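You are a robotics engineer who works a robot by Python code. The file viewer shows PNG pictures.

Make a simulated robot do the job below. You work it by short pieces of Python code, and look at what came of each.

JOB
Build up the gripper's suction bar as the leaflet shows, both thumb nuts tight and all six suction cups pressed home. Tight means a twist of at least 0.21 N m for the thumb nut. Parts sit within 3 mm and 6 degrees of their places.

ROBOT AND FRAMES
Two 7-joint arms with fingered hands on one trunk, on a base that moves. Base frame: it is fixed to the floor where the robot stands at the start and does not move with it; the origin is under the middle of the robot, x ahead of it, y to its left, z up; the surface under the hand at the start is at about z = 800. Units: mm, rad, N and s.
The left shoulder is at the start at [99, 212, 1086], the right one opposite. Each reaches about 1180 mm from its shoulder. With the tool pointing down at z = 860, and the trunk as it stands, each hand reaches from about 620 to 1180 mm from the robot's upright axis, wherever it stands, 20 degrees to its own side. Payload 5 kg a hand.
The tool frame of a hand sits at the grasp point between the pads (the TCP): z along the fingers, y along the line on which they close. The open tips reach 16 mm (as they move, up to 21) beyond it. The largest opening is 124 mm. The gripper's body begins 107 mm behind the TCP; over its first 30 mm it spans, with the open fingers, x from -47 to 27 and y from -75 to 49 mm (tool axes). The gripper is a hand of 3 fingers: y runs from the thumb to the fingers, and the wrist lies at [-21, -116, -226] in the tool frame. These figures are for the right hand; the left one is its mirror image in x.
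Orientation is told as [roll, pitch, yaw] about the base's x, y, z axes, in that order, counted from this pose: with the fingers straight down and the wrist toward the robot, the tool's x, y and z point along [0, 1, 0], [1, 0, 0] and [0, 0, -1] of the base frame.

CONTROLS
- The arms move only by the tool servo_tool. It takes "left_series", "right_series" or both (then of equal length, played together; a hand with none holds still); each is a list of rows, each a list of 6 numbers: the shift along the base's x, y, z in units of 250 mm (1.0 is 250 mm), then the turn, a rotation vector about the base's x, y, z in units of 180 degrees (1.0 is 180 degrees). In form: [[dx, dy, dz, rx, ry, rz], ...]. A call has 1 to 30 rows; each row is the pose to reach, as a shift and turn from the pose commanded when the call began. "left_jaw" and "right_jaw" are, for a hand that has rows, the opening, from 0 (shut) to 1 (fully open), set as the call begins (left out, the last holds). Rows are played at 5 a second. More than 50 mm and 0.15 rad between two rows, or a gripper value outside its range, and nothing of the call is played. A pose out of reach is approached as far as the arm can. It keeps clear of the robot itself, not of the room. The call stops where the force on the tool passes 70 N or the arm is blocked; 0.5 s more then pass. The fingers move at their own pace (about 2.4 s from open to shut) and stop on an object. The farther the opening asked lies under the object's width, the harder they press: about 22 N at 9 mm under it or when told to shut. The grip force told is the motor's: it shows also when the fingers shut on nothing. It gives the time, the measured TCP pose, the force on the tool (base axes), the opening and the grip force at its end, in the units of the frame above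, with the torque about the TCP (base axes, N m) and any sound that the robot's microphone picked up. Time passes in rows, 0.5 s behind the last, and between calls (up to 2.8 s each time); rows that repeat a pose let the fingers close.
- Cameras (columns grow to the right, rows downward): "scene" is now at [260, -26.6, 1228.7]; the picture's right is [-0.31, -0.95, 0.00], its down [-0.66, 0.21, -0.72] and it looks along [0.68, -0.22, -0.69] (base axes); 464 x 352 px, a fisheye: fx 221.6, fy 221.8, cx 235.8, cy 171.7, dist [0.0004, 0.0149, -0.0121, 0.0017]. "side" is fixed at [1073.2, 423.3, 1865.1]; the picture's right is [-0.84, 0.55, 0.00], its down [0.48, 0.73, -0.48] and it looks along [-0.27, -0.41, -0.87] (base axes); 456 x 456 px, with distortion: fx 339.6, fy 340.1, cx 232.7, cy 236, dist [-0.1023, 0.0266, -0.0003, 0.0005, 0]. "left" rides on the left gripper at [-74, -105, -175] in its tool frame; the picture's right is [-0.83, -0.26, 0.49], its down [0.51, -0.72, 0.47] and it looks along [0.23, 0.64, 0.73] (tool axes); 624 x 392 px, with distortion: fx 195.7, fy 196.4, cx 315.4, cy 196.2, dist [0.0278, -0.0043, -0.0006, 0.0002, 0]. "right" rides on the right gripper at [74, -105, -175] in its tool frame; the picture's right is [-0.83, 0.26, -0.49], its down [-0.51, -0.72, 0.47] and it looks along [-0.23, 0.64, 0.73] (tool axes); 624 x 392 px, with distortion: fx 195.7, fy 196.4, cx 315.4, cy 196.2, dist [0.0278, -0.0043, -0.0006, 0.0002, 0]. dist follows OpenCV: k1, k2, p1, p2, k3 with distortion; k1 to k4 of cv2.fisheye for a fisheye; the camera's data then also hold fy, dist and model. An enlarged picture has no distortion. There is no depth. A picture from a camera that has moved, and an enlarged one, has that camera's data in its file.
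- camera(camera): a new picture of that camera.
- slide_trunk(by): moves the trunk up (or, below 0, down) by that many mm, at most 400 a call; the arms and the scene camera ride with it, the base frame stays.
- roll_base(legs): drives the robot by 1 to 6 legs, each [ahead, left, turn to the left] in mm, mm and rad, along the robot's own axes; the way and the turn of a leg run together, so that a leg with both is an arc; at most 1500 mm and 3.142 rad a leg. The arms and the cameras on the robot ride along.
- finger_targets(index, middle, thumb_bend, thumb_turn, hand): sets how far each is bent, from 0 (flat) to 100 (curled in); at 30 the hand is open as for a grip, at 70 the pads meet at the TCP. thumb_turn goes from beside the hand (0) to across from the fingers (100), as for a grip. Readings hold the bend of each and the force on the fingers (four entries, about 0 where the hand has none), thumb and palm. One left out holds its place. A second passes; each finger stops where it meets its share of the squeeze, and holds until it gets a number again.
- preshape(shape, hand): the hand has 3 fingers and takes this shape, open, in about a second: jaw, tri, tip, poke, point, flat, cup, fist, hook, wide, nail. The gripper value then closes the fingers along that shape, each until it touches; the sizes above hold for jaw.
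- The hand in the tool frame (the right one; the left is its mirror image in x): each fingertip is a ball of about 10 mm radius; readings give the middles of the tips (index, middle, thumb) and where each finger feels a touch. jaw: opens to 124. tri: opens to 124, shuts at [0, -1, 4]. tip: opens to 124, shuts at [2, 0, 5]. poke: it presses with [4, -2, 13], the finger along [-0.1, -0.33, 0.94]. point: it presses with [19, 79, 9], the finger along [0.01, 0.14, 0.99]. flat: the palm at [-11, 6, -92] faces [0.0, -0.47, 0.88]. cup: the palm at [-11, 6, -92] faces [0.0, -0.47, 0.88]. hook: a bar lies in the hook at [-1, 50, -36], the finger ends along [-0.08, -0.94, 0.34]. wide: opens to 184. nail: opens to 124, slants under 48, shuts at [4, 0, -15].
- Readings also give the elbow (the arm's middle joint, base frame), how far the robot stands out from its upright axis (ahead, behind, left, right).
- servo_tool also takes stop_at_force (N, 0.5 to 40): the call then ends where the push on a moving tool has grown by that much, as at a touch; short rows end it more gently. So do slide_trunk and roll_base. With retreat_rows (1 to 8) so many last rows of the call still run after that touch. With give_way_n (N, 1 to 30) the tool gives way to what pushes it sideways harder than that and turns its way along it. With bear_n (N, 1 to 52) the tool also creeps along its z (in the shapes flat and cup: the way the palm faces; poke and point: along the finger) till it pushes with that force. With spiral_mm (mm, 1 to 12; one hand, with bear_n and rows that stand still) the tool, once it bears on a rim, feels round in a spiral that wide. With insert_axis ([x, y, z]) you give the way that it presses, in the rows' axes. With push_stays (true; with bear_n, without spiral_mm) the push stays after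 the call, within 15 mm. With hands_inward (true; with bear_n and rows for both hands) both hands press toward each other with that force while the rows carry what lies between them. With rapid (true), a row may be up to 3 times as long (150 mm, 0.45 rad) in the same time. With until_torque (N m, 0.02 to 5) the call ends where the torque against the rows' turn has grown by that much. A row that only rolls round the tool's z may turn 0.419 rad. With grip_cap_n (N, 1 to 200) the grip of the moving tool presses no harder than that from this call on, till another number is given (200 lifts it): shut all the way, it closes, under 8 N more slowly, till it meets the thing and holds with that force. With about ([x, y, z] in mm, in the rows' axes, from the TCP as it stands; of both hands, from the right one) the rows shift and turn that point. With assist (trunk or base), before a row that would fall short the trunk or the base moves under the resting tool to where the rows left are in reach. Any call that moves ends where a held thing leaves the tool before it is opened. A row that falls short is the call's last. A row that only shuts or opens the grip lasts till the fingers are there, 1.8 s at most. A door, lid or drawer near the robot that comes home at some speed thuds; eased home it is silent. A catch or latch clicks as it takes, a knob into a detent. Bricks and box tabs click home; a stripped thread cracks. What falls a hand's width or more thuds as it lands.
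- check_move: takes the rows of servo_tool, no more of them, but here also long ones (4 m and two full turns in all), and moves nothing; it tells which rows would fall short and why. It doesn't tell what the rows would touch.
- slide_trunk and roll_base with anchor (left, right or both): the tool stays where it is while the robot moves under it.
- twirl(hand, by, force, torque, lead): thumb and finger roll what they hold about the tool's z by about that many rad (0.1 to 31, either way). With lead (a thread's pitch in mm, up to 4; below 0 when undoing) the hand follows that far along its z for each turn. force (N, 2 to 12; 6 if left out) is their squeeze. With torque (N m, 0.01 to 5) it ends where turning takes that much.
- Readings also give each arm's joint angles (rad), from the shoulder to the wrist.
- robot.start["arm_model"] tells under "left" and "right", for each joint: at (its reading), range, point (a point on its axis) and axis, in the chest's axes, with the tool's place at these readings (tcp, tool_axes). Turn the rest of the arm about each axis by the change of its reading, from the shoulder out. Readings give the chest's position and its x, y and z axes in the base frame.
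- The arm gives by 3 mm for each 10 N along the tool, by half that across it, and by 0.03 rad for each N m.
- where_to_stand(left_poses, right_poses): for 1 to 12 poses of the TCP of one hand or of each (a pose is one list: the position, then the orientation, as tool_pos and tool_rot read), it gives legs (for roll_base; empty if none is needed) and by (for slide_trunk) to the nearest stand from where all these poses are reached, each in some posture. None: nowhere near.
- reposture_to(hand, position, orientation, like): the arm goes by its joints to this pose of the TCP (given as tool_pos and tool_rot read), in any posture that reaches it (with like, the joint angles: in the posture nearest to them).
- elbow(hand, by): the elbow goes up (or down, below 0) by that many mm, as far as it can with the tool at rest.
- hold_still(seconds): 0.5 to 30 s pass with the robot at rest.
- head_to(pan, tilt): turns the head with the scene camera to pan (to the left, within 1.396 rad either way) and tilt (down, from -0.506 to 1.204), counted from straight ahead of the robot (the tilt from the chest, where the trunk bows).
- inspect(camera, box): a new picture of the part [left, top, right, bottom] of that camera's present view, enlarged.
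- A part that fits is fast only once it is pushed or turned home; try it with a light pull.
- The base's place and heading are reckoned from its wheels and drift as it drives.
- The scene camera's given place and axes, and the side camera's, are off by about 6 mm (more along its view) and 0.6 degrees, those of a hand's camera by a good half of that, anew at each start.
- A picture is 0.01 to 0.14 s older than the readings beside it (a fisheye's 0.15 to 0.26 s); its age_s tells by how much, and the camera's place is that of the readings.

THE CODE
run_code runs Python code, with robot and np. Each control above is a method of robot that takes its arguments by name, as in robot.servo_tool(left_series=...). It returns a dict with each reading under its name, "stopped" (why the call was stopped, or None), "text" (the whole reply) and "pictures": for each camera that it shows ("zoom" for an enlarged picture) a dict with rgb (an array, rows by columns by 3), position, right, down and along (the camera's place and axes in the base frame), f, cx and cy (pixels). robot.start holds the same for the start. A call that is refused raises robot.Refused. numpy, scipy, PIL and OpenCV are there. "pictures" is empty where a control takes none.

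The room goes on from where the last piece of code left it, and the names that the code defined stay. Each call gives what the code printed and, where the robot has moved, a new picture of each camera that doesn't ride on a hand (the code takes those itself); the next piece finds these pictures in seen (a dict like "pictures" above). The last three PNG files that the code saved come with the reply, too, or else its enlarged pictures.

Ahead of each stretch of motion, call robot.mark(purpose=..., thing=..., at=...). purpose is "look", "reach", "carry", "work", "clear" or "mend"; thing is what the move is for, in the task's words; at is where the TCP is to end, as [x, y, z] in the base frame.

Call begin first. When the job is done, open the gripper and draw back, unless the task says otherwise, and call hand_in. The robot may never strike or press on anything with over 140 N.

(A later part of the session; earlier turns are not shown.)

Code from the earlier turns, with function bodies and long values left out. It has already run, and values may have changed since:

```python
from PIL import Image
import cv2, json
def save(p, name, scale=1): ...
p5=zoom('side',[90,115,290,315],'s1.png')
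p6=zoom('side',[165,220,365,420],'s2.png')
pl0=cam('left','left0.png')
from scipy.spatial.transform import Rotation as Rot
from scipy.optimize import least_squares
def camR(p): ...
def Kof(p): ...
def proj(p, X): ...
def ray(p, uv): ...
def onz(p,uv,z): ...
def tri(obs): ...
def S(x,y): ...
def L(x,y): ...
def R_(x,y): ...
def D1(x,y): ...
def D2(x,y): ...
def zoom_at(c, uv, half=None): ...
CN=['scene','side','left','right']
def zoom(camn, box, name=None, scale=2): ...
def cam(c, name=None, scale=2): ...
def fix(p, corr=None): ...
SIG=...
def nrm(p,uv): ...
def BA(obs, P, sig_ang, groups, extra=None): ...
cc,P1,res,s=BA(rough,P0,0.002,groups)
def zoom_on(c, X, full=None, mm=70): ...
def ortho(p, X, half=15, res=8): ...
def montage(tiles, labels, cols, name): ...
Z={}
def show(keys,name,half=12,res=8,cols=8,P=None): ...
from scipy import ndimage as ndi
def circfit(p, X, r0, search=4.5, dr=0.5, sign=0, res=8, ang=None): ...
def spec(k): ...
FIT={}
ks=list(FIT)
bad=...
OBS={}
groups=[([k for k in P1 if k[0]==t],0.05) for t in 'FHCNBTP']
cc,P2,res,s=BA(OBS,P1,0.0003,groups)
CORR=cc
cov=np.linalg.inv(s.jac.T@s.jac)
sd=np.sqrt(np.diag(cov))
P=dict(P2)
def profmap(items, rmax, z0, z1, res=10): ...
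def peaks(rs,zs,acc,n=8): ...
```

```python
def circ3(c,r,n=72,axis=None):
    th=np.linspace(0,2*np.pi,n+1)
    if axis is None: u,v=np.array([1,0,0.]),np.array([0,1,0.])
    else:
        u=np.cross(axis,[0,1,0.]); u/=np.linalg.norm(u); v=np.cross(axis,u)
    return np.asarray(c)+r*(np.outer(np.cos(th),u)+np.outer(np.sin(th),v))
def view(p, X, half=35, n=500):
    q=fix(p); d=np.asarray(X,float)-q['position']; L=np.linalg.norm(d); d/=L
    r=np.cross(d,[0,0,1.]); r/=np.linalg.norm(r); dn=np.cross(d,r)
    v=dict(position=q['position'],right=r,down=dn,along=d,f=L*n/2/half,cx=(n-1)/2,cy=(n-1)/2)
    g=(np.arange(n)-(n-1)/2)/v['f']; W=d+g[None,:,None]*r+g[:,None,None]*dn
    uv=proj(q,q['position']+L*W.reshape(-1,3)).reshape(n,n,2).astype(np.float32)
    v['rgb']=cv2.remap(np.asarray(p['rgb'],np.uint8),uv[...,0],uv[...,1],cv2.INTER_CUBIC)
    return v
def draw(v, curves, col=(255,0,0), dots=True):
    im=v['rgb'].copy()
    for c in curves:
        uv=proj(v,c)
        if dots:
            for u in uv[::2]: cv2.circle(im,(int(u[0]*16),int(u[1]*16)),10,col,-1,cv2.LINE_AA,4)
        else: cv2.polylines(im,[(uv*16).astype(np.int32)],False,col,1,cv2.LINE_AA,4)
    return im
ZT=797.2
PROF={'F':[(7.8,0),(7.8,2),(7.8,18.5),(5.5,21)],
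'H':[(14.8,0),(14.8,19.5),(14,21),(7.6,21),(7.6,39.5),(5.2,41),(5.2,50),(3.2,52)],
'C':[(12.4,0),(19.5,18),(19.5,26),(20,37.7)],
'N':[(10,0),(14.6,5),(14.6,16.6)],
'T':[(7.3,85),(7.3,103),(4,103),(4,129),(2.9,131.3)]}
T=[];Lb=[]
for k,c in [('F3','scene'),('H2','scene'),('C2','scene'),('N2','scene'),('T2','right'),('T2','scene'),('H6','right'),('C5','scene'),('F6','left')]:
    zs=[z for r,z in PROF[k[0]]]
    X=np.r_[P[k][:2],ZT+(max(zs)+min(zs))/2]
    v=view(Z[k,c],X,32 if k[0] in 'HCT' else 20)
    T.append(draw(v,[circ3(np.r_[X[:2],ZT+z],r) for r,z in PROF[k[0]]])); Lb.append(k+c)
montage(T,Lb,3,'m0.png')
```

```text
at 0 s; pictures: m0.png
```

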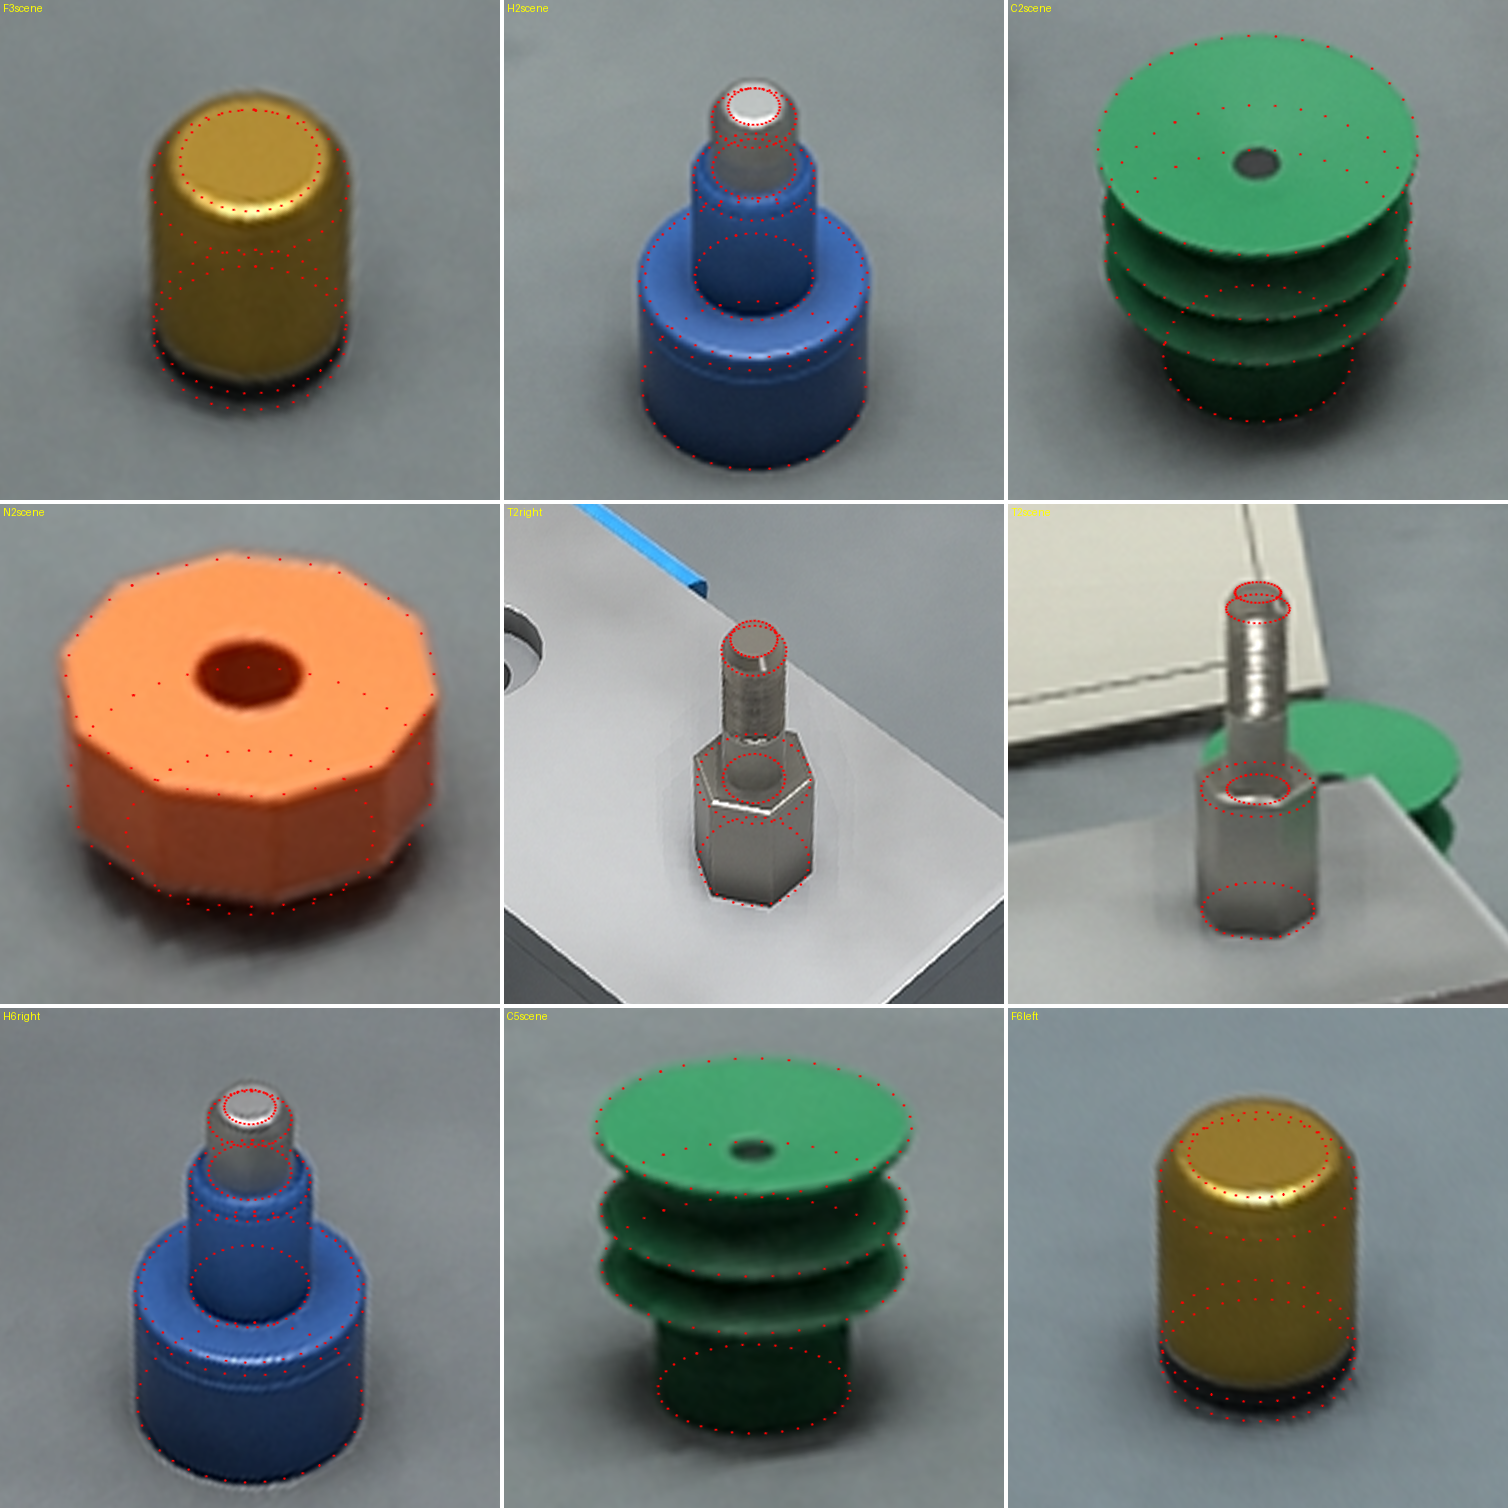

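```python
def tr(o): 
    X,r=tri([(fix(p),uv) for p,uv in o]); return X,r
print('leaf TL',tr([S(432,146),L(602,220),D1(168,857)]))
print('leaf TR',tr([S(751,111),L(889,9),R_(583,120),D1(0,365)]))
print('leaf BL',tr([L(699,379),R_(175,124),D1(462,868)]))
print('leaf BR',tr([L(957,240),R_(484,311),D1(228,445)]))
print('strip corners',[onz(fix(p6),D2(*u)[1],829.66) for u in [(114,250),(156,227),(504,799),(457,832)]])
print('blocks',[onz(fix(p6),D2(*u)[1],822) for u in [(153,377),(247,323),(334,694),(436,626)]])
print('bar corners',[onz(fix(p5),D1(*u)[1],882) for u in [(429,361),(487,333),(814,802),(746,841)]])
R0=np.array([[0,1,0],[1,0,0],[0,0,-1.]]).T
def Rt(rpy): return Rot.from_euler('xyz',rpy).as_matrix()@R0
ST=robot.start
def chk(hand,pts,yaw,cur=None):
    p0=np.array(ST[hand+'_tool_pos'])
    rows=[list((np.array(p)-p0)/250)+[0,0,yaw/np.pi] for p in pts]
    return robot.check_move(**{hand+'_series':rows})['text']
for h,k in [('left','F1'),('left','F2'),('left','F3'),('left','H2'),('left','C1'),('right','F4'),('right','F6'),('right','H6'),('right','C2'),('right','H2')]:
    X=P[k].copy(); X[2]=817
    print(h,k,chk(h,[X+[0,0,100],X],0))
```

```text
leaf TL (array([1153.82,   62.83, 1066.7 ]), [1.4, 1.8, 0.5])
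leaf TR (array([1116.89, -345.09, 1064.04]), [6.8, 10.4, 17.3, 30.0])
leaf BL (array([1004.3 ,   68.21,  801.64]), [3.4, 3.2, 0.3])
leaf BR (array([ 989.02, -354.29,  804.83]), [5.6, 4.2, 2.7])
strip corners [array([958.24, -12.21, 829.66]), array([922.34, -11.13, 829.66]), array([936.45, 445.79, 829.66]), array([972.14, 444.56, 829.66])]
blocks [array([982.64,  86.17, 822.  ]), array([903.84,  88.69, 822.  ]), array([991.34, 335.4 , 822.  ]), array([910.81, 337.65, 822.  ])]
bar corners [array([ 822.93, -286.09,  882.  ]), array([ 769.39, -285.01,  882.  ]), array([783.6 , 187.11, 882.  ]), array([838.72, 184.31, 882.  ])]
left F1 every row is in reach
left fingertips at the last pose, as now bent (base frame): [[663.0, 268.0, 812.0], [663.0, 293.0, 811.0], [520.0, 277.0, 814.0]]
left F2 every row is in reach
left fingertips at the last pose, as now bent (base frame): [[756.0, 54.0, 812.0], [756.0, 79.0, 811.0], [613.0, 63.0, 814.0]]
left F3 every row is in reach
left fingertips at the last pose, as now bent (base frame): [[709.0, -12.0, 812.0], [709.0, 13.0, 811.0], [566.0, -3.0, 814.0]]
left H2 every row is in reach
left fingertips at the last pose, as now bent (base frame): [[684.0, -150.0, 812.0], [684.0, -125.0, 811.0], [541.0, -141.0, 814.0]]
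left C1 every row is in reach
left fingertips at the last pose, as now bent (base frame): [[685.0, 158.0, 812.0], [685.0, 183.0, 811.0], [542.0, 167.0, 814.0]]
right F4 every row is in reach
right fingertips at the last pose, as now bent (base frame): [[697.0, -528.0, 814.0], [698.0, -553.0, 813.0], [554.0, -537.0, 816.0]]
right F6 every row is in reach
right fingertips at the last pose, as now bent (base frame): [[1076.0, -511.0, 814.0], [1077.0, -536.0, 813.0], [933.0, -520.0, 816.0]]
right H6 every row is in reach
right fingertips at the last pose, as now bent (base frame): [[1140.0, -431.0, 814.0], [1141.0, -456.0, 813.0], [997.0, -440.0, 816.0]]
right C2 every row is in reach
right fingertips at the last pose, as now bent (base frame): [[671.0, -244.0, 814.0], [672.0, -269.0, 813.0], [528.0, -253.0, 816.0]]
right H2 every row is in reach
right fingertips at the last pose, as now bent (base frame): [[683.0, -131.0, 814.0], [684.0, -156.0, 813.0], [540.0, -140.0, 816.0]]
at 0 s; pictures: scene, side
```

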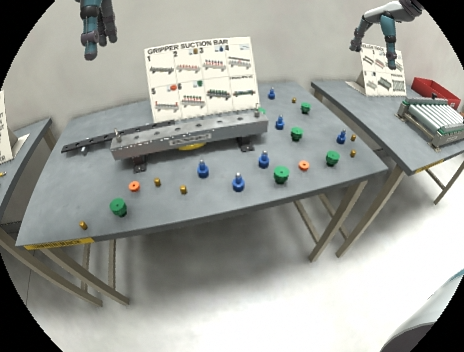

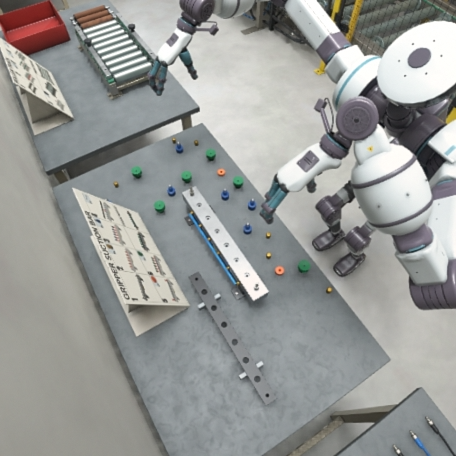

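```python
LAST=dict(robot.start); LOG=[]
CMD={'left':np.array([687.6,93.4,1180.1]),'right':np.array([673.0,-539.0,1125.0])}
CR={'left':Rot.identity(),'right':Rot.identity()}
def upd(r):
    global LAST
    if 'left_tool_pos' in r or 'right_tool_pos' in r: LAST={**LAST,**{k:v for k,v in r.items() if k!='pictures'}}; LOG.append({k:v for k,v in r.items() if k!='pictures'})
    return r
def brief(r,h):
    ks=['tool_pos','tool_rot','ft_force','wrist_torque','finger_gap','gripper_force','fingertips','finger forces']
    print('t',r.get('time_s'),'stopped:',r.get('stopped'),'|',' '.join('%s=%s'%(k,np.asarray(r.get(h+'_'+k)).tolist()) for k in ks))
    for l in r['text'].split('\n'):
        key=l.split(':')[0]
        if key not in r and not key.startswith(('left_','right_')): print('   >',l)
def curve(pts, rad=60):
    pts=[np.asarray(p,float) for p in pts]; out=[pts[0]]
    for i in range(1,len(pts)-1):
        a,b,c=pts[i-1],pts[i],pts[i+1]; la,lc=np.linalg.norm(b-a),np.linalg.norm(c-b)
        r_=rad[i-1] if hasattr(rad,'__len__') else rad
        ra=min(r_,la*(0.9 if i==1 else 0.5)); rc=min(r_,lc*(0.9 if i==len(pts)-2 else 0.5))
        s,e=b+(a-b)/la*ra,b+(c-b)/lc*rc
        for t in np.linspace(0,1,20): out.append((1-t)**2*s+2*t*(1-t)*b+t*t*e)
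    out.append(pts[-1]); return np.array(out)
def timed(C, vmax=42, nmin=2, acc=14):
    s=np.r_[0,np.cumsum(np.linalg.norm(np.diff(C,axis=0),axis=1))]; Lg=s[-1]
    n=max(nmin,1)
    while True:
        k=np.arange(n); v=np.minimum(vmax,acc*np.minimum(k+0.6,n-k-0.5))
        if v.sum()>=Lg: break
        n+=1
    u=np.cumsum(v)/v.sum()
    return np.stack([np.interp(u*Lg,s,C[:,i]) for i in range(3)],1),u
def plan(h, pts, rot=None, rad=60, vmax=42, nmin=2, acc=14, rspan=(0,1)):
    R1=CR[h] if rot is None else (Rot.from_euler('z',rot) if np.isscalar(rot) else rot)
    rv=(R1*CR[h].inv()).as_rotvec(); C=curve([CMD[h]]+list(pts),rad)
    while True:
        X,u=timed(C,vmax,nmin,acc); w=np.clip((u-rspan[0])/(rspan[1]-rspan[0]),0,1)
        if np.abs(np.diff(np.r_[0,w])).max()*np.linalg.norm(rv)<0.14: break
        nmin=len(X)+1
    rows=np.c_[(X-CMD[h])/250,np.outer(w,rv)/np.pi]
    return rows,X,R1
def move(h, pts, rot=None, jaw=None, rad=60, vmax=42, nmin=2, acc=14, rspan=(0,1), hold=0, quiet=False, **kw):
    rows,X,R1=plan(h,pts,rot,rad,vmax,nmin,acc,rspan)
    rows=np.r_[rows,np.repeat(rows[-1:],hold,0)]
    assert len(rows)<=30,len(rows)
    a={h+'_series':rows.tolist(),**kw}
    if jaw is not None: a[h+'_jaw']=float(jaw)
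    r=upd(robot.servo_tool(**a))
    CMD[h]=X[-1].copy(); CR[h]=R1
    if not quiet: brief(r,h)
    return r
X=P['F3']; tgt=np.array([X[0],X[1],875.])
robot.mark(purpose='reach',thing='brass filter',at=[X[0],X[1],818.])
r=upd(robot.preshape(shape='tip',hand='left')); print(r['text'])
r=move('left',[tgt+[0,0,90],tgt],jaw=0.3,rad=90)
print(r['text']); print(r['pictures'].keys(), CMD['left'])
pl=cam('left','a.png')
```

```text
time_s: 0.9
left_tool_pos: [686.6, 92.5, 1180.6]
left_tool_rot: [0.0, 0.0, 0.001]
left_ft_force: [0.6, 0.1, -0.6]
left_wrist_torque: [-0.01, -0.03, 0.0]
left_finger_gap: 119.1
left_gripper_force: 0.0
left_shape: tip
left_bend: [32.0, 90.0, 30.0, 97.0]
left_finger forces: [0.0, 0.0, 0.0, 0.0, 0.0, 0.0]
left_fingertips: [[0.1, 67.1, 4.3], [13.1, -4.2, -51.3], [0.2, -71.7, 2.9]]
left_joint angles: [2.267, 0.604, -0.895, 1.946, 1.211, -2.011, 1.098]
left_elbow: [506.1, 457.1, 1132.7]
right_tool_pos: [673.5, -540.4, 1123.6]
right_tool_rot: [-0.001, -0.002, 0.001]
right_ft_force: [-0.5, -0.3, 0.6]
right_wrist_torque: [0.02, -0.03, 0.0]
right_finger_gap: 123.8
right_gripper_force: 0.1
right_shape: jaw
right_bend: [30.0, 30.0, 30.0, 97.0]
right_finger forces: [0.0, 0.0, 0.1, 0.0, 0.1, 0.0]
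right_fingertips: [[8.7, 71.2, 4.0], [-16.5, 72.0, 4.9], [1.0, -72.2, 2.1]]
right_joint angles: [0.649, 1.953, 0.229, 1.787, 1.806, -1.094, 0.323]
right_elbow: [127.7, -652.5, 1270.3]
trunk travel left (down, up): [-275.0, 288.0]
robot x, y, heading: [-1.0, 0.9, 0.003]
stands out: [769.0, 297.0, 552.0, 739.0]
chest position: [82.9, -0.1, 1098.7]
chest axes: [[0.8074, 0.0, -0.59], [0.0, 1.0, 0.0], [0.59, 0.0, 0.8074]]
head pan, tilt: [-0.312, 0.768]
t 3.6 stopped: None | tool_pos=[637.5, -4.0, 873.8] tool_rot=[0.0, 0.0, 0.001] ft_force=[-0.8, -0.4, -1.0] wrist_torque=[0.0, 0.02, 0.02] finger_gap=34.7 gripper_force=0.0 fingertips=[[-1.0, 27.5, 4.7], [12.3, -3.9, -57.4], [0.0, -29.6, 3.6]] finger forces=[0.0, 0.0, 0.0, 0.0, 0.0, 0.0]
time_s: 3.6
left_tool_pos: [637.5, -4.0, 873.8]
left_tool_rot: [0.0, 0.0, 0.001]
left_ft_force: [-0.8, -0.4, -1.0]
left_wrist_torque: [0.0, 0.02, 0.02]
left_finger_gap: 34.7
left_gripper_force: 0.0
left_shape: tip
left_bend: [57.0, 93.0, 59.0, 100.0]
left_finger forces: [0.0, 0.0, 0.0, 0.0, 0.0, 0.0]
left_fingertips: [[-1.0, 27.5, 4.7], [12.3, -3.9, -57.4], [0.0, -29.6, 3.6]]
left_joint angles: [2.105, 0.613, -1.438, 2.243, 0.908, -1.691, 1.548]
left_elbow: [508.5, 456.9, 1049.6]
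right_tool_pos: [673.8, -540.5, 1123.3]
right_tool_rot: [-0.001, -0.002, 0.001]
right_ft_force: [0.1, -1.2, 0.0]
right_wrist_torque: [0.02, -0.01, -0.03]
right_finger_gap: 123.8
right_gripper_force: 0.1
right_shape: jaw
right_bend: [30.0, 30.0, 30.0, 97.0]
right_finger forces: [0.0, 0.0, 0.0, 0.1, 0.0, 0.1]
right_fingertips: [[8.7, 71.2, 4.0], [-16.5, 72.0, 4.9], [1.0, -72.2, 2.1]]
right_joint angles: [0.648, 1.951, 0.227, 1.787, 1.805, -1.093, 0.323]
right_elbow: [127.7, -652.5, 1270.3]
left joints allow a turn about the tool's z of: [4.363, -1.396]
trunk travel left (down, up): [-275.0, 288.0]
robot x, y, heading: [-1.0, 0.9, 0.003]
stands out: [769.0, 297.0, 536.0, 740.0]
chest position: [81.7, -0.8, 1098.3]
chest axes: [[0.8077, 0.0001, -0.5896], [0.0, 1.0, 0.0001], [0.5896, 0.0, 0.8077]]
head pan, tilt: [-0.312, 0.768]
dict_keys([]) [637.42  -3.69 875.  ]
at 4 s; pictures: scene, side, a.png
```

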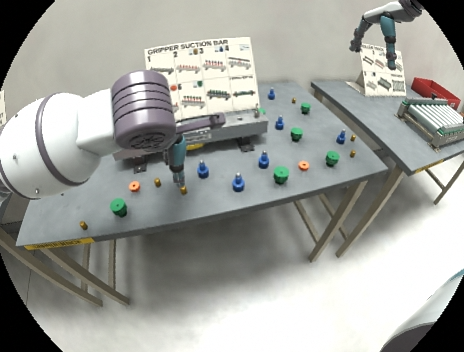

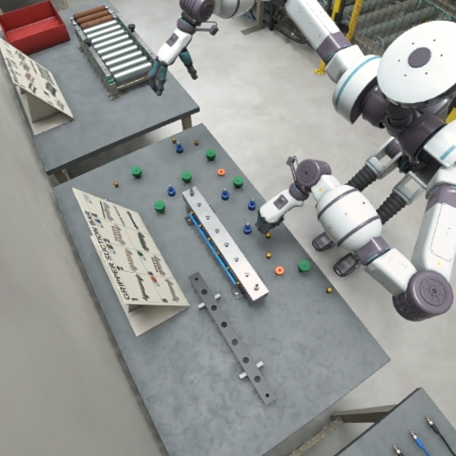

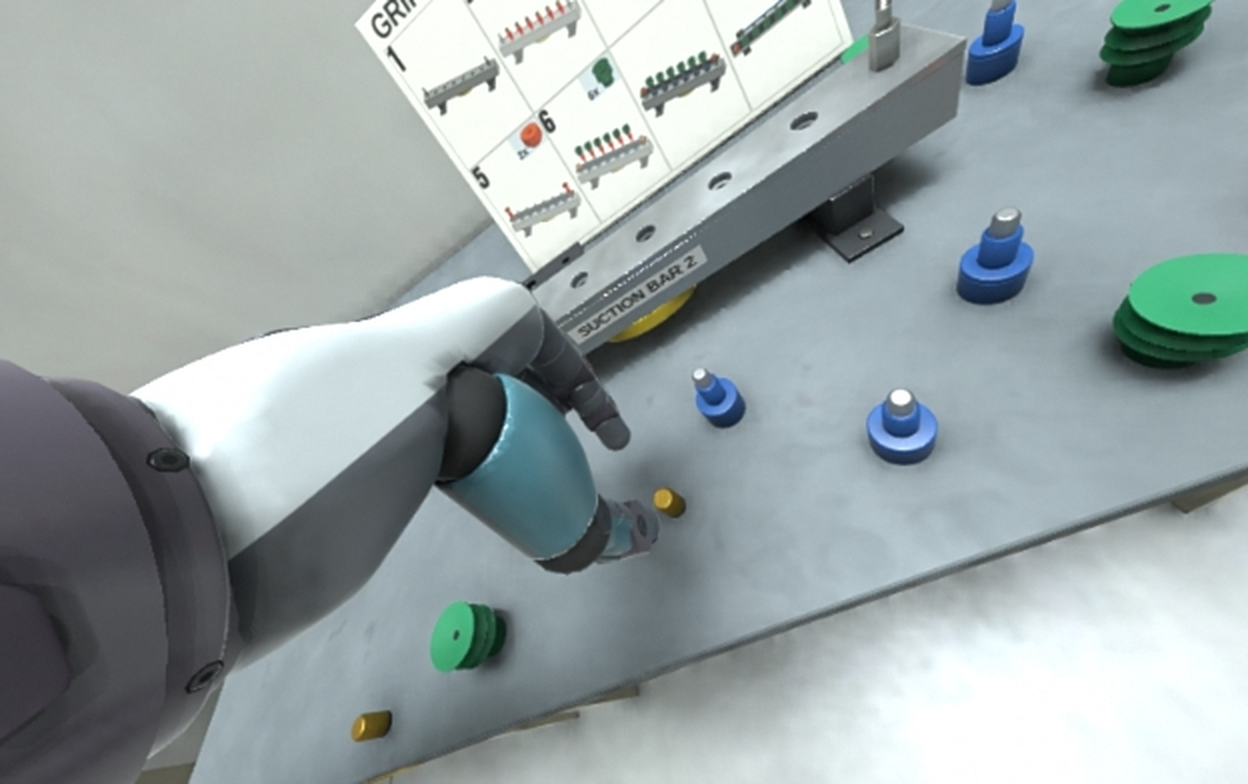

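```python
def observe(c, keys, full=None, name=None, search=5):
    full=full or cam(c); out={}
    for k in keys:
        z=zoom_on(c,P[k],full,mm=50 if k[0]=='C' else 36)
        if z is None: continue
        r0,sg=spec(k); f=circfit(z,P[k],r0,sign=sg,search=search); f['p']=z; out[k]=f
    if name: montage([f['vis'] for f in out.values()],['%s r%.2f s%.1f'%(k,f['r'],f['s']) for k,f in out.items()],8,name)
    for k,f in out.items(): print(k,(f['X']-P[k])[:2],'r%.2f s%.1f'%(f['r'],f['s']),end=' | ')
    print()
    return out
o1=observe('left',['F3','F1','C1','H1','H2','H3','C2','B3','B4','B5','B6'],pl,'m0.png',search=7)
zf=zoom('left',[270,180,374,300],'a.png')
print(pl['position'],LAST['left_tool_pos'])
```

```text
F3 [1.16 1.44] r6.09 s12.5 | F1 [1.09 3.19] r6.30 s6.6 | C1 [1.31 2.34] r20.07 s11.1 | H1 [1.31 1.28] r3.80 s14.6 | H2 [0.97 0.84] r3.68 s17.8 | H3 [1.25 0.53] r3.86 s11.9 | C2 [0.84 0.47] r20.04 s9.2 | B3 [1.69 1.09] r8.58 s14.9 | B4 [1.5  0.91] r8.55 s14.8 | B5 [1.41 0.81] r8.58 s16.2 | B6 [1.41 0.56] r8.58 s16.2 | 
[ 531.   -78.1 1048.4] [637.5, -4.0, 873.8]
at 4 s; pictures: m0.png, a.png
```

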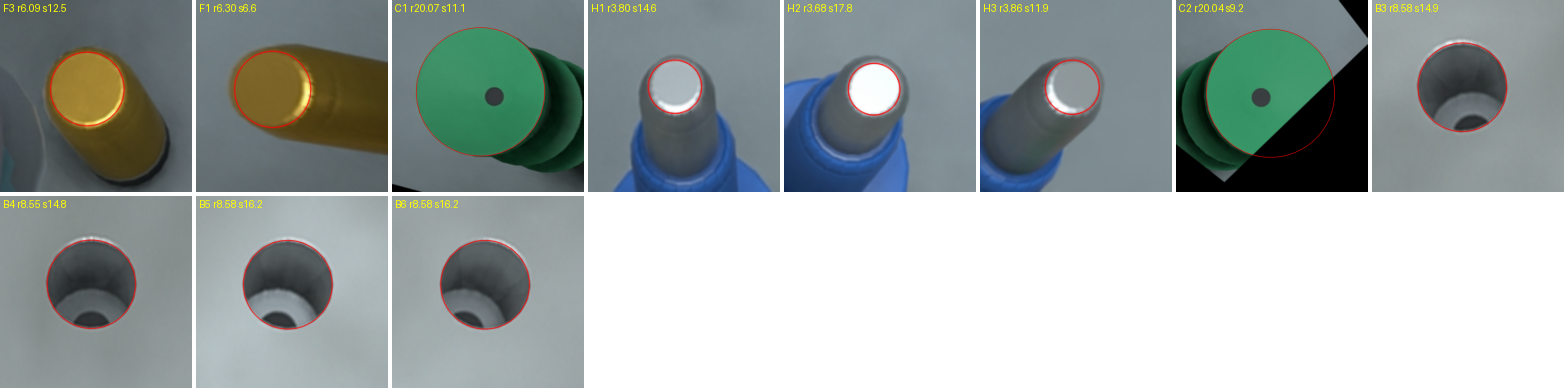

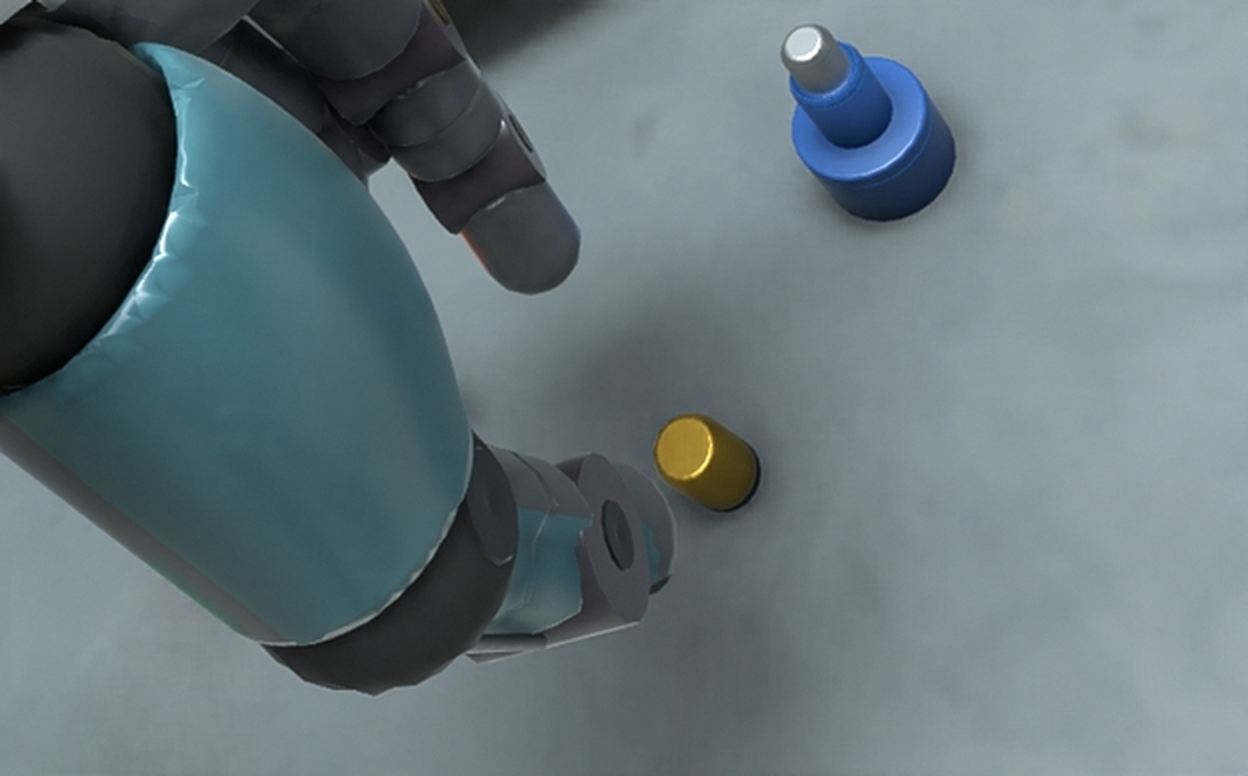

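```python
def tool(h, r=None):
    r=r or LAST
    return np.array(r[h+'_tool_pos'],float), Rt(r[h+'_tool_rot'])
def tips(h,r=None):
    p,R=tool(h,r); return p+np.array((r or LAST)[h+'_fingertips'])@R.T
def ball(v,c,r):
    d=np.asarray(c)-v['position']; d/=np.linalg.norm(d); return circ3(c,r,axis=d)
tp=tips('left'); mid=(tp[0]+tp[2])/2
T=[];Lb=[]; ZH={}
for c in ['left','scene','side']:
    full=cam(c); z=zoom_on(c,mid,full,mm=100); ZH[c]=z
    v=view(z,mid,50,760)
    T.append(draw(v,[ball(v,tp[0],10),ball(v,tp[2],10),ball(v,tp[0],.3),ball(v,tp[2],.3)])); Lb.append(c)
montage(T,Lb,3,'m0.png')
```

```text
at 4 s; pictures: none, as the robot has not moved
```

View /workdir/runs/start0/m0.png

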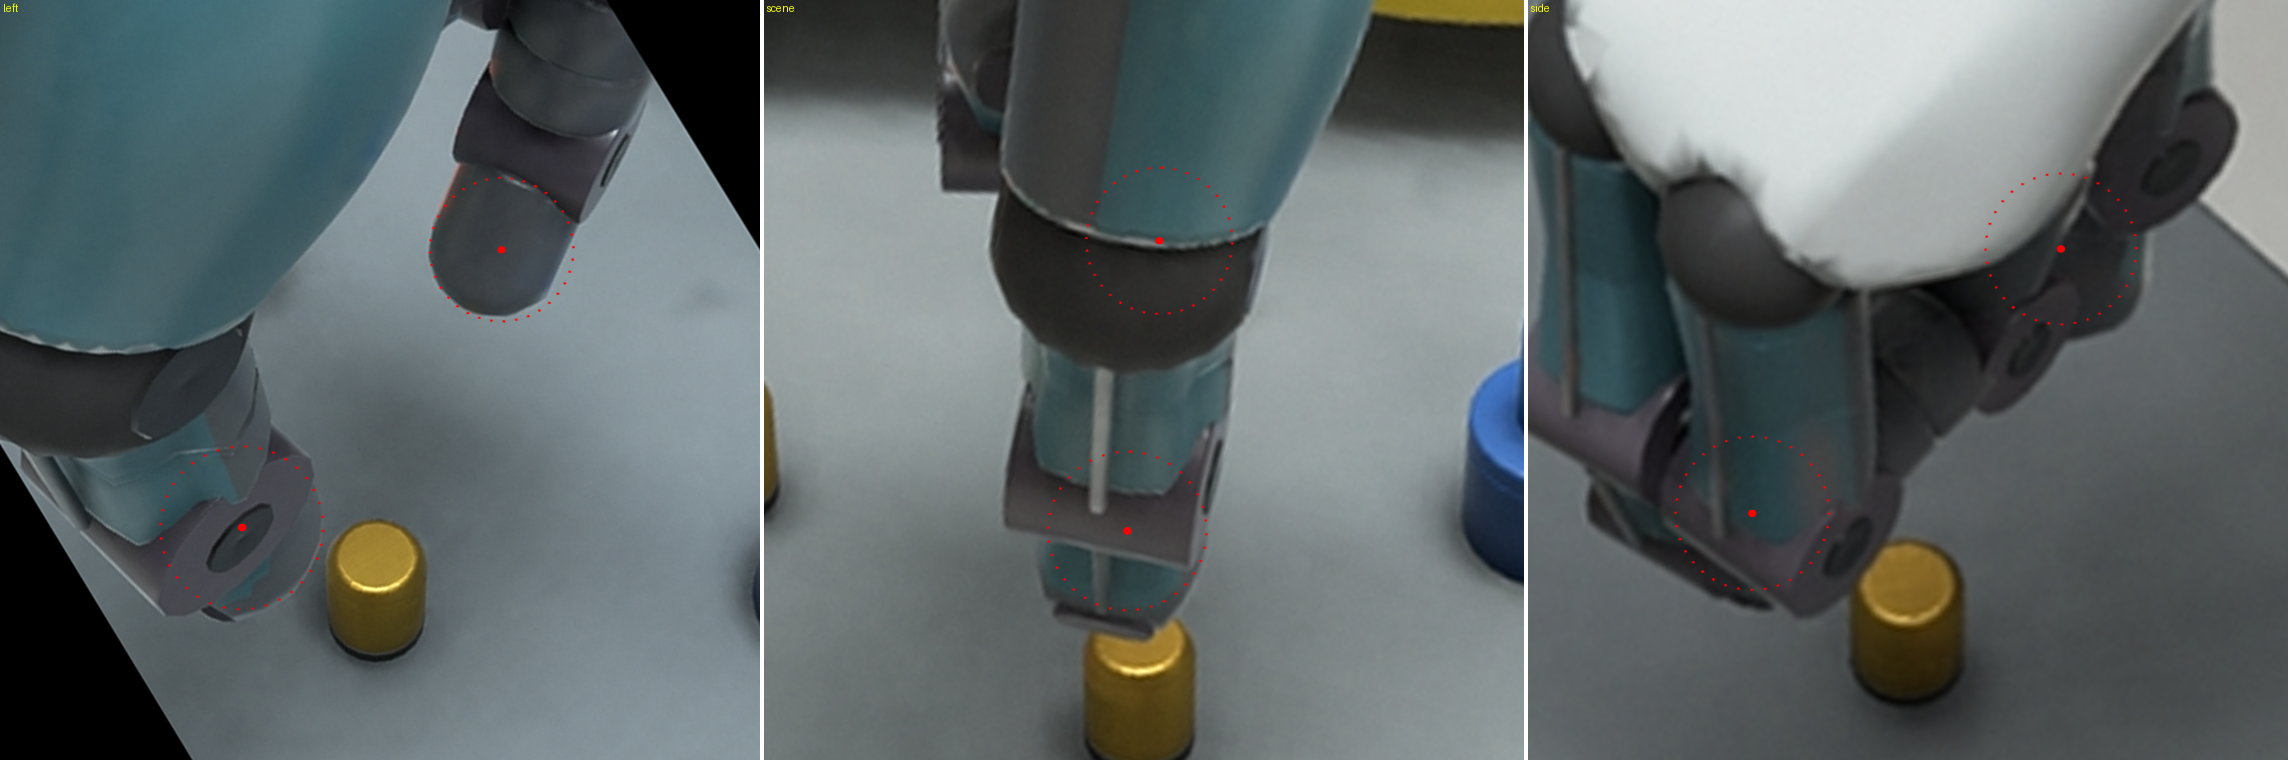

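```python
def shot_id(p): return (p['cam'],)+tuple(np.round(p['position'],1))
def BA2(obs,P,groups,sig_ang=0.0003,sp=0.6,sr=0.0008):
    keys=list(obs.keys()); idx={k:i for i,k in enumerate(keys)}
    rows=[(k,p,nrm(p,uv)) for k,o in obs.items() for p,uv in o]
    sh=sorted({shot_id(r[1]) for r in rows}); ns=len(sh)
    K=np.array([idx[r[0]] for r in rows]); C=np.array([CN.index(r[1]['cam']) for r in rows]); Sx=np.array([sh.index(shot_id(r[1])) for r in rows])
    R0_=np.array([camR(r[1]) for r in rows]); O=np.array([r[1]['position'] for r in rows],float); D=np.array([r[2] for r in rows])
    def parts(x):
        cc=x[:24].reshape(4,6); so=x[24:24+6*ns].reshape(-1,6); X=x[24+6*ns:].reshape(-1,3)
        w=X[K]-O-so[Sx,3:]; w=w-np.cross(so[Sx,:3],w)
        v=np.einsum('nij,nj->ni',R0_,w)-cc[C,3:]
        v=Rot.from_rotvec(cc[C,:3]).apply(v); n=np.linalg.norm(v,axis=1,keepdims=True)
        return cc,so,X,np.cross(v/n,D),n
    def f(x):
        cc,so,X,e,n=parts(x); e=e/np.maximum(sig_ang,0.12/n)
        e=np.sign(e)*np.sqrt(2*4*(np.sqrt(1+e*e/4)-1))
        out=[e.ravel()]+[cc[i]/SIG[c] for i,c in enumerate(CN)]+[(so/np.array([sr]*3+[sp]*3)).ravel()]
        for g,s in groups:
            z=X[[idx[k] for k in g if k in idx],2]; out.append((z-z.mean())/s)
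        return np.concatenate(out)
    x0=np.r_[np.concatenate([CORR[c] for c in CN]),np.zeros(6*ns),np.concatenate([P[k] for k in keys])]
    s=least_squares(f,x0,x_scale=np.r_[np.tile([.001]*3+[1]*3,4+ns),np.ones(3*len(keys))])
    cc,so,X,e,n=parts(s.x)
    res=[(rows[i][0],rows[i][1]['cam'],round(float(np.linalg.norm(e[i])*n[i,0]),2)) for i in range(len(rows))]
    return {c:cc[i] for i,c in enumerate(CN)},{k:X[idx[k]] for k in keys},dict(zip(sh,so)),res,s
def addobs(o,skip=()):
    for k,f in o.items():
        if k not in skip: OBS[k].append((f['p'],f['uv']))
addobs(o1,skip=('F1',))
cc,P3,so,res,s=BA2(OBS,P,groups)
for c in CN: print(c,np.degrees(cc[c][:3]),cc[c][3:])
for k,v in so.items(): print([str(x) for x in k],np.degrees(v[:3]),v[3:])
for k in ['F1','F3','F5','H6','B1','B6','P0']: print(k,P3[k],P3[k]-P[k])
print(sorted(res,key=lambda x:-x[2])[:6]); print(np.linalg.norm(P3['B1']-P3['B6'])/5)
```

```text
scene [0.61 0.74 0.37] [ 1.11  3.89 -1.17]
side [-0.32 -0.12  0.18] [-0.42 -1.1  -3.92]
left [ 0.16  0.23 -0.04] [ 2.92 -1.05 -3.  ]
right [ 0.06 -0.32 -0.49] [-2.19 -3.36  0.3 ]
['left', '531.0', '-78.1', '1048.4'] [-0.02 -0.03  0.02] [-0.28 -0.42  0.01]
['left', '580.4', '19.2', '1354.0'] [ 0.03  0.03 -0.01] [ 0.24  0.24 -0.02]
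['right', '567.1', '-465.7', '1300.2'] [ 0.   -0.01 -0.02] [0.11 0.2  0.02]
['scene', '260.0', '-26.6', '1228.7'] [0.01 0.01 0.01] [-0.07 -0.   -0.06]
['side', '1073.2', '423.3', '1865.1'] [-0.  0.  0.] [ 0.   -0.01  0.04]
F1 [591.3  275.26 819.86] [ 0.08 -1.13  1.67]
F3 [637.46  -3.94 819.86] [ 0.04 -0.25  1.67]
F5 [ 699.39 -602.81  819.86] [0.03 1.55 1.67]
H6 [1068.23 -440.56  850.96] [-1.04  1.13  1.59]
B1 [807.56 104.71 883.46] [-0.48 -0.53  1.42]
B6 [ 798.35 -205.93  883.46] [-0.38  0.35  1.43]
P0 [952.61 423.21 831.26] [-0.97 -1.4   1.61]
[('C5', 'scene', 0.28), ('B1', 'scene', 0.23), ('B6', 'side', 0.23), ('F4', 'side', 0.21), ('P6', 'side', 0.19), ('C2', 'side', 0.18)]
62.154690078013594
at 4 s; pictures: none, as the robot has not moved
```

```python
CORR=cc; P=dict(P3); ZT=P['F3'][2]-21.2
Xf=onz(fix(o1['F3']['p']),o1['F3']['uv'],P['F3'][2]); print(Xf, Xf-np.array(LAST['left_tool_pos']))
v=view(ZH['left'],mid,45,900)
Image.fromarray(draw(v,[ball(v,tp[0],10),ball(v,tp[0],9.3),ball(v,tp[2],10),ball(v,tp[0],.3),ball(v,tp[2],.3)])).save('a.png')
```

```text
[637.67  -3.47 819.86] [  0.17   0.53 -53.94]
at 4 s; pictures: a.png
```

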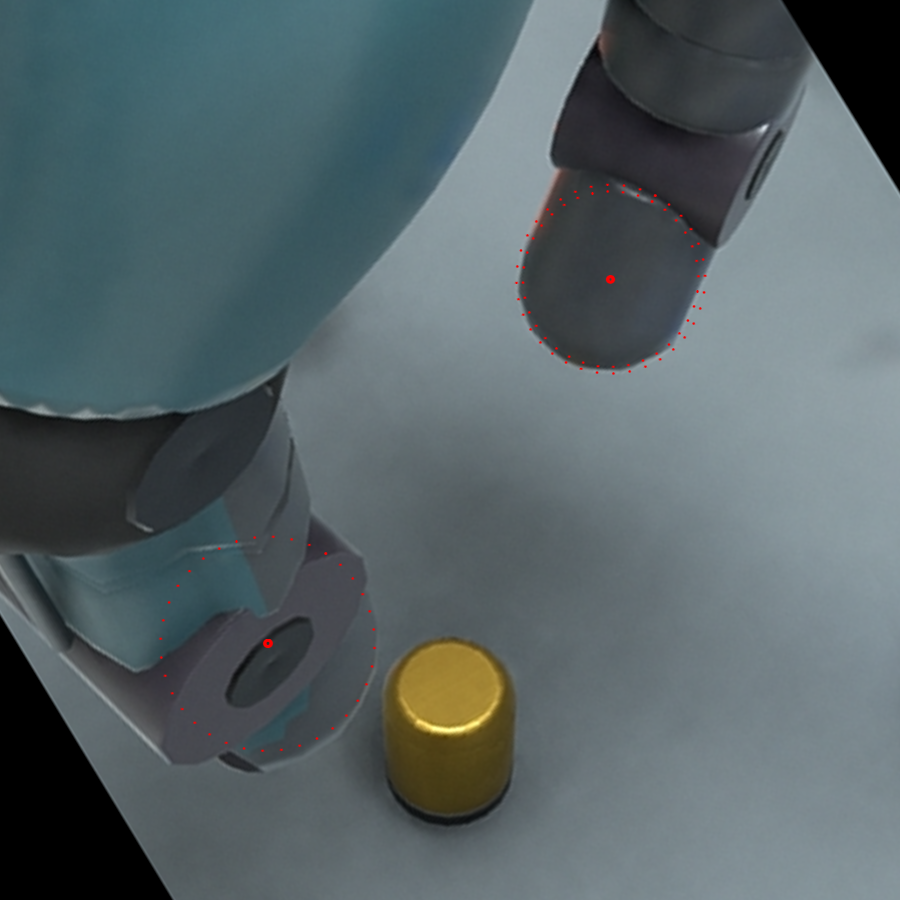

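```python
def handview(h, off=(0,0,10), half=35, n=700, curves=None, name='a.png', mm=70):
    p,R=tool(h); X=p+R@np.array(off,float); full=cam(h); z=zoom_on(h,X,full,mm=mm); v=view(z,X,half,n)
    im=draw(v,curves(v)) if curves else v['rgb']
    if name: Image.fromarray(im).save(name)
    return z,v,im
r=move('left',[CMD['left']+[0.2,1.5,-54.7]])
tp=tips('left')
z,v,im=handview('left',curves=lambda v:[ball(v,tp[0],10),ball(v,tp[2],10)])
f=circfit(z,P['F3'],5.9,sign=-1); print(f['X']-tool('left')[0],f['r'],f['s'])
zs=zoom_on('scene',P['F3'],cam('scene'),mm=80); Image.fromarray(view(zs,P['F3'],40,600)['rgb']).save('b.png')
```

```text
t 4.9 stopped: None | tool_pos=[637.8, -2.7, 820.7] tool_rot=[0.0, 0.0, 0.001] ft_force=[0.2, 0.0, 0.5] wrist_torque=[0.01, -0.03, -0.01] finger_gap=34.7 gripper_force=0.0 fingertips=[[-1.0, 27.5, 4.7], [12.3, -3.9, -57.4], [0.0, -29.6, 3.6]] finger forces=[0.0, 0.0, 0.0, 0.0, 0.0, 0.0]
[ 1.6   1.45 -0.84] 6.087500000000002 7.727252876527991
at 5 s; pictures: scene, side, a.png, b.png
```

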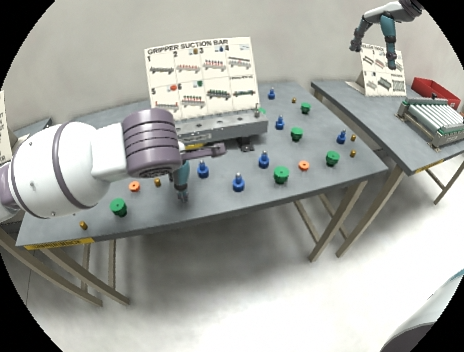

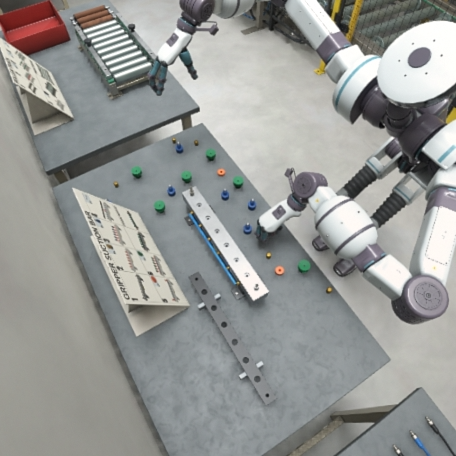

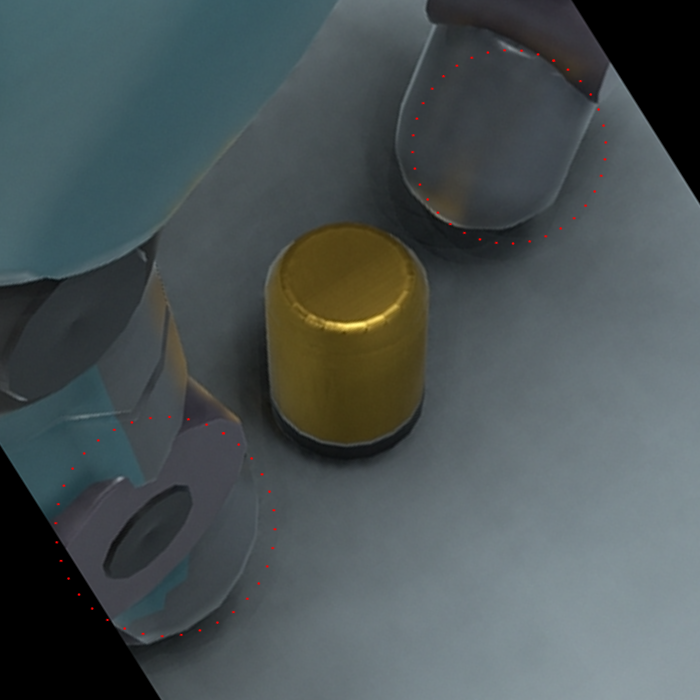

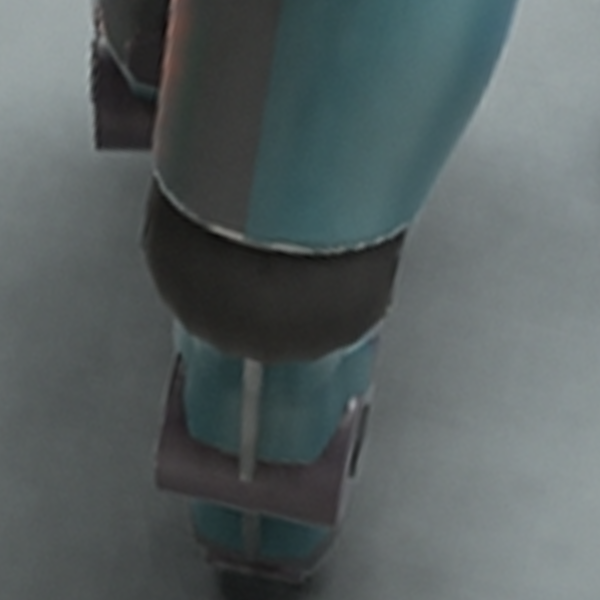

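```python
print(z['position'],CMD['left'],z['position']-CMD['left'], z['right'],z['down'],z['along'], LAST['chest position'])
for p in (pl0,pl): print(p['position'],np.round(p['right'],4).tolist(),np.round(p['down'],4).tolist(),np.round(p['along'],4).tolist())
print(np.round(z['right'],4).tolist(),np.round(z['down'],4).tolist(),np.round(z['along'],4).tolist())
HE={}
def set_he(h,pic,pos,R):
    Rc=camR(pic); HE[h]=(Rc@(pos-pic['position']), Rc@R)
set_he('left',pl,np.array([637.5,-4.0,873.8]),Rt([0,0,0.001]))
def ctool(pic):
    t,Rm=HE[pic['cam']]; Rc=camR(pic)
    return pic['position']+Rc.T@t, Rc.T@Rm
def ctips(pic,r=None):
    p,R=ctool(pic); return p+np.array((r or LAST)[pic['cam']+'_fingertips'])@R.T
print(ctool(z)[0], f['X']-ctool(z)[0])
tp=ctips(z)
X=P['F3']
Image.fromarray(draw(v,[ball(v,tp[0],10),ball(v,tp[2],10)]+[circ3(np.r_[f['X'][:2],ZT+zz],rr) for rr,zz in [(7.9,2.6),(7.9,18.5),(5.9,21.2)]])).save('a.png')
```

```text
[531.3 -74.3 995. ] [637.62  -2.19 820.3 ] [-106.32  -72.11  174.7 ] [-0.26 -0.83 -0.49] [-0.72  0.51 -0.47] [ 0.64  0.23 -0.73] [81.6, -0.7, 1098.0]
[ 580.4   19.2 1354. ] [-0.2608, -0.8307, -0.492] [-0.7212, 0.5064, -0.4728] [0.6418, 0.2316, -0.7311]
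[ 531.   -78.1 1048.4] [-0.2626, -0.8301, -0.4918] [-0.7222, 0.5072, -0.4704] [0.6399, 0.2317, -0.7326]
[-0.2614, -0.8305, -0.4919] [-0.7218, 0.5066, -0.4717] [0.641, 0.2317, -0.7318]
[638.03  -0.22 820.53] [ 1.37 -1.03 -0.67]
at 5 s; pictures: a.png
```

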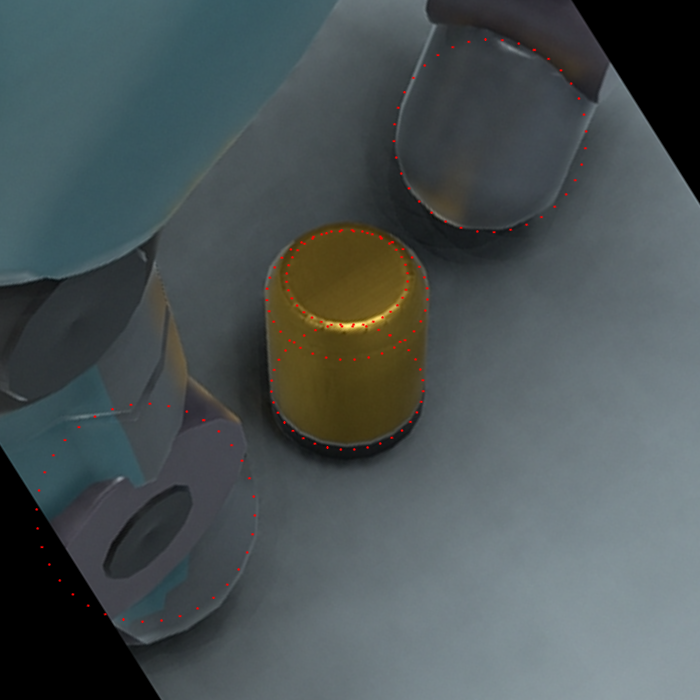

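```python
def grip(h,jaw,n=1,quiet=False,**kw):
    r=upd(robot.servo_tool(**{h+'_series':[[0]*6]*n,h+'_jaw':float(jaw)},**kw))
    if not quiet: brief(r,h)
    return r
r=grip('left',0.0,grip_cap_n=12)
z,v,im=handview('left',name=None); tp=ctips(z); print(z['position']-CMD['left'])
Image.fromarray(draw(v,[ball(v,tp[0],10),ball(v,tp[2],10)])).save('a.png')
print([k for k in r.keys()])
```

```text
t 6.6 stopped: None | tool_pos=[637.8, -2.9, 820.3] tool_rot=[0.0, 0.0, 0.001] ft_force=[-0.4, -0.3, -0.4] wrist_torque=[0.0, -0.02, 0.0] finger_gap=11.8 gripper_force=12.7 fingertips=[[-3.4, 14.8, 4.8], [13.0, -4.8, -63.2], [-0.5, -15.8, 3.7]] finger forces=[9.8, 0.0, 0.0, 0.0, 9.9, 0.0]
[-106.42  -72.21  174.3 ]
['stopped', 'text', 'time_s', 'left_tool_pos', 'left_tool_rot', 'left_ft_force', 'left_mean force', 'left_wrist_torque', 'left_finger_gap', 'left_gripper_force', 'left_shape', 'left_bend', 'left_finger forces', 'left_fingertips', 'left_touch', 'left_joint angles', 'left_elbow', 'right_tool_pos', 'right_tool_rot', 'right_ft_force', 'right_mean force', 'right_wrist_torque', 'right_finger_gap', 'right_gripper_force', 'right_shape', 'right_bend', 'right_finger forces', 'right_fingertips', 'right_joint angles', 'right_elbow', "left joints allow a turn about the tool's z of", 'trunk travel left (down, up)', 'robot x, y, heading', 'stands out', 'chest position', 'chest axes', 'head pan, tilt', 'pictures']
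at 7 s; pictures: scene, side, a.png
```

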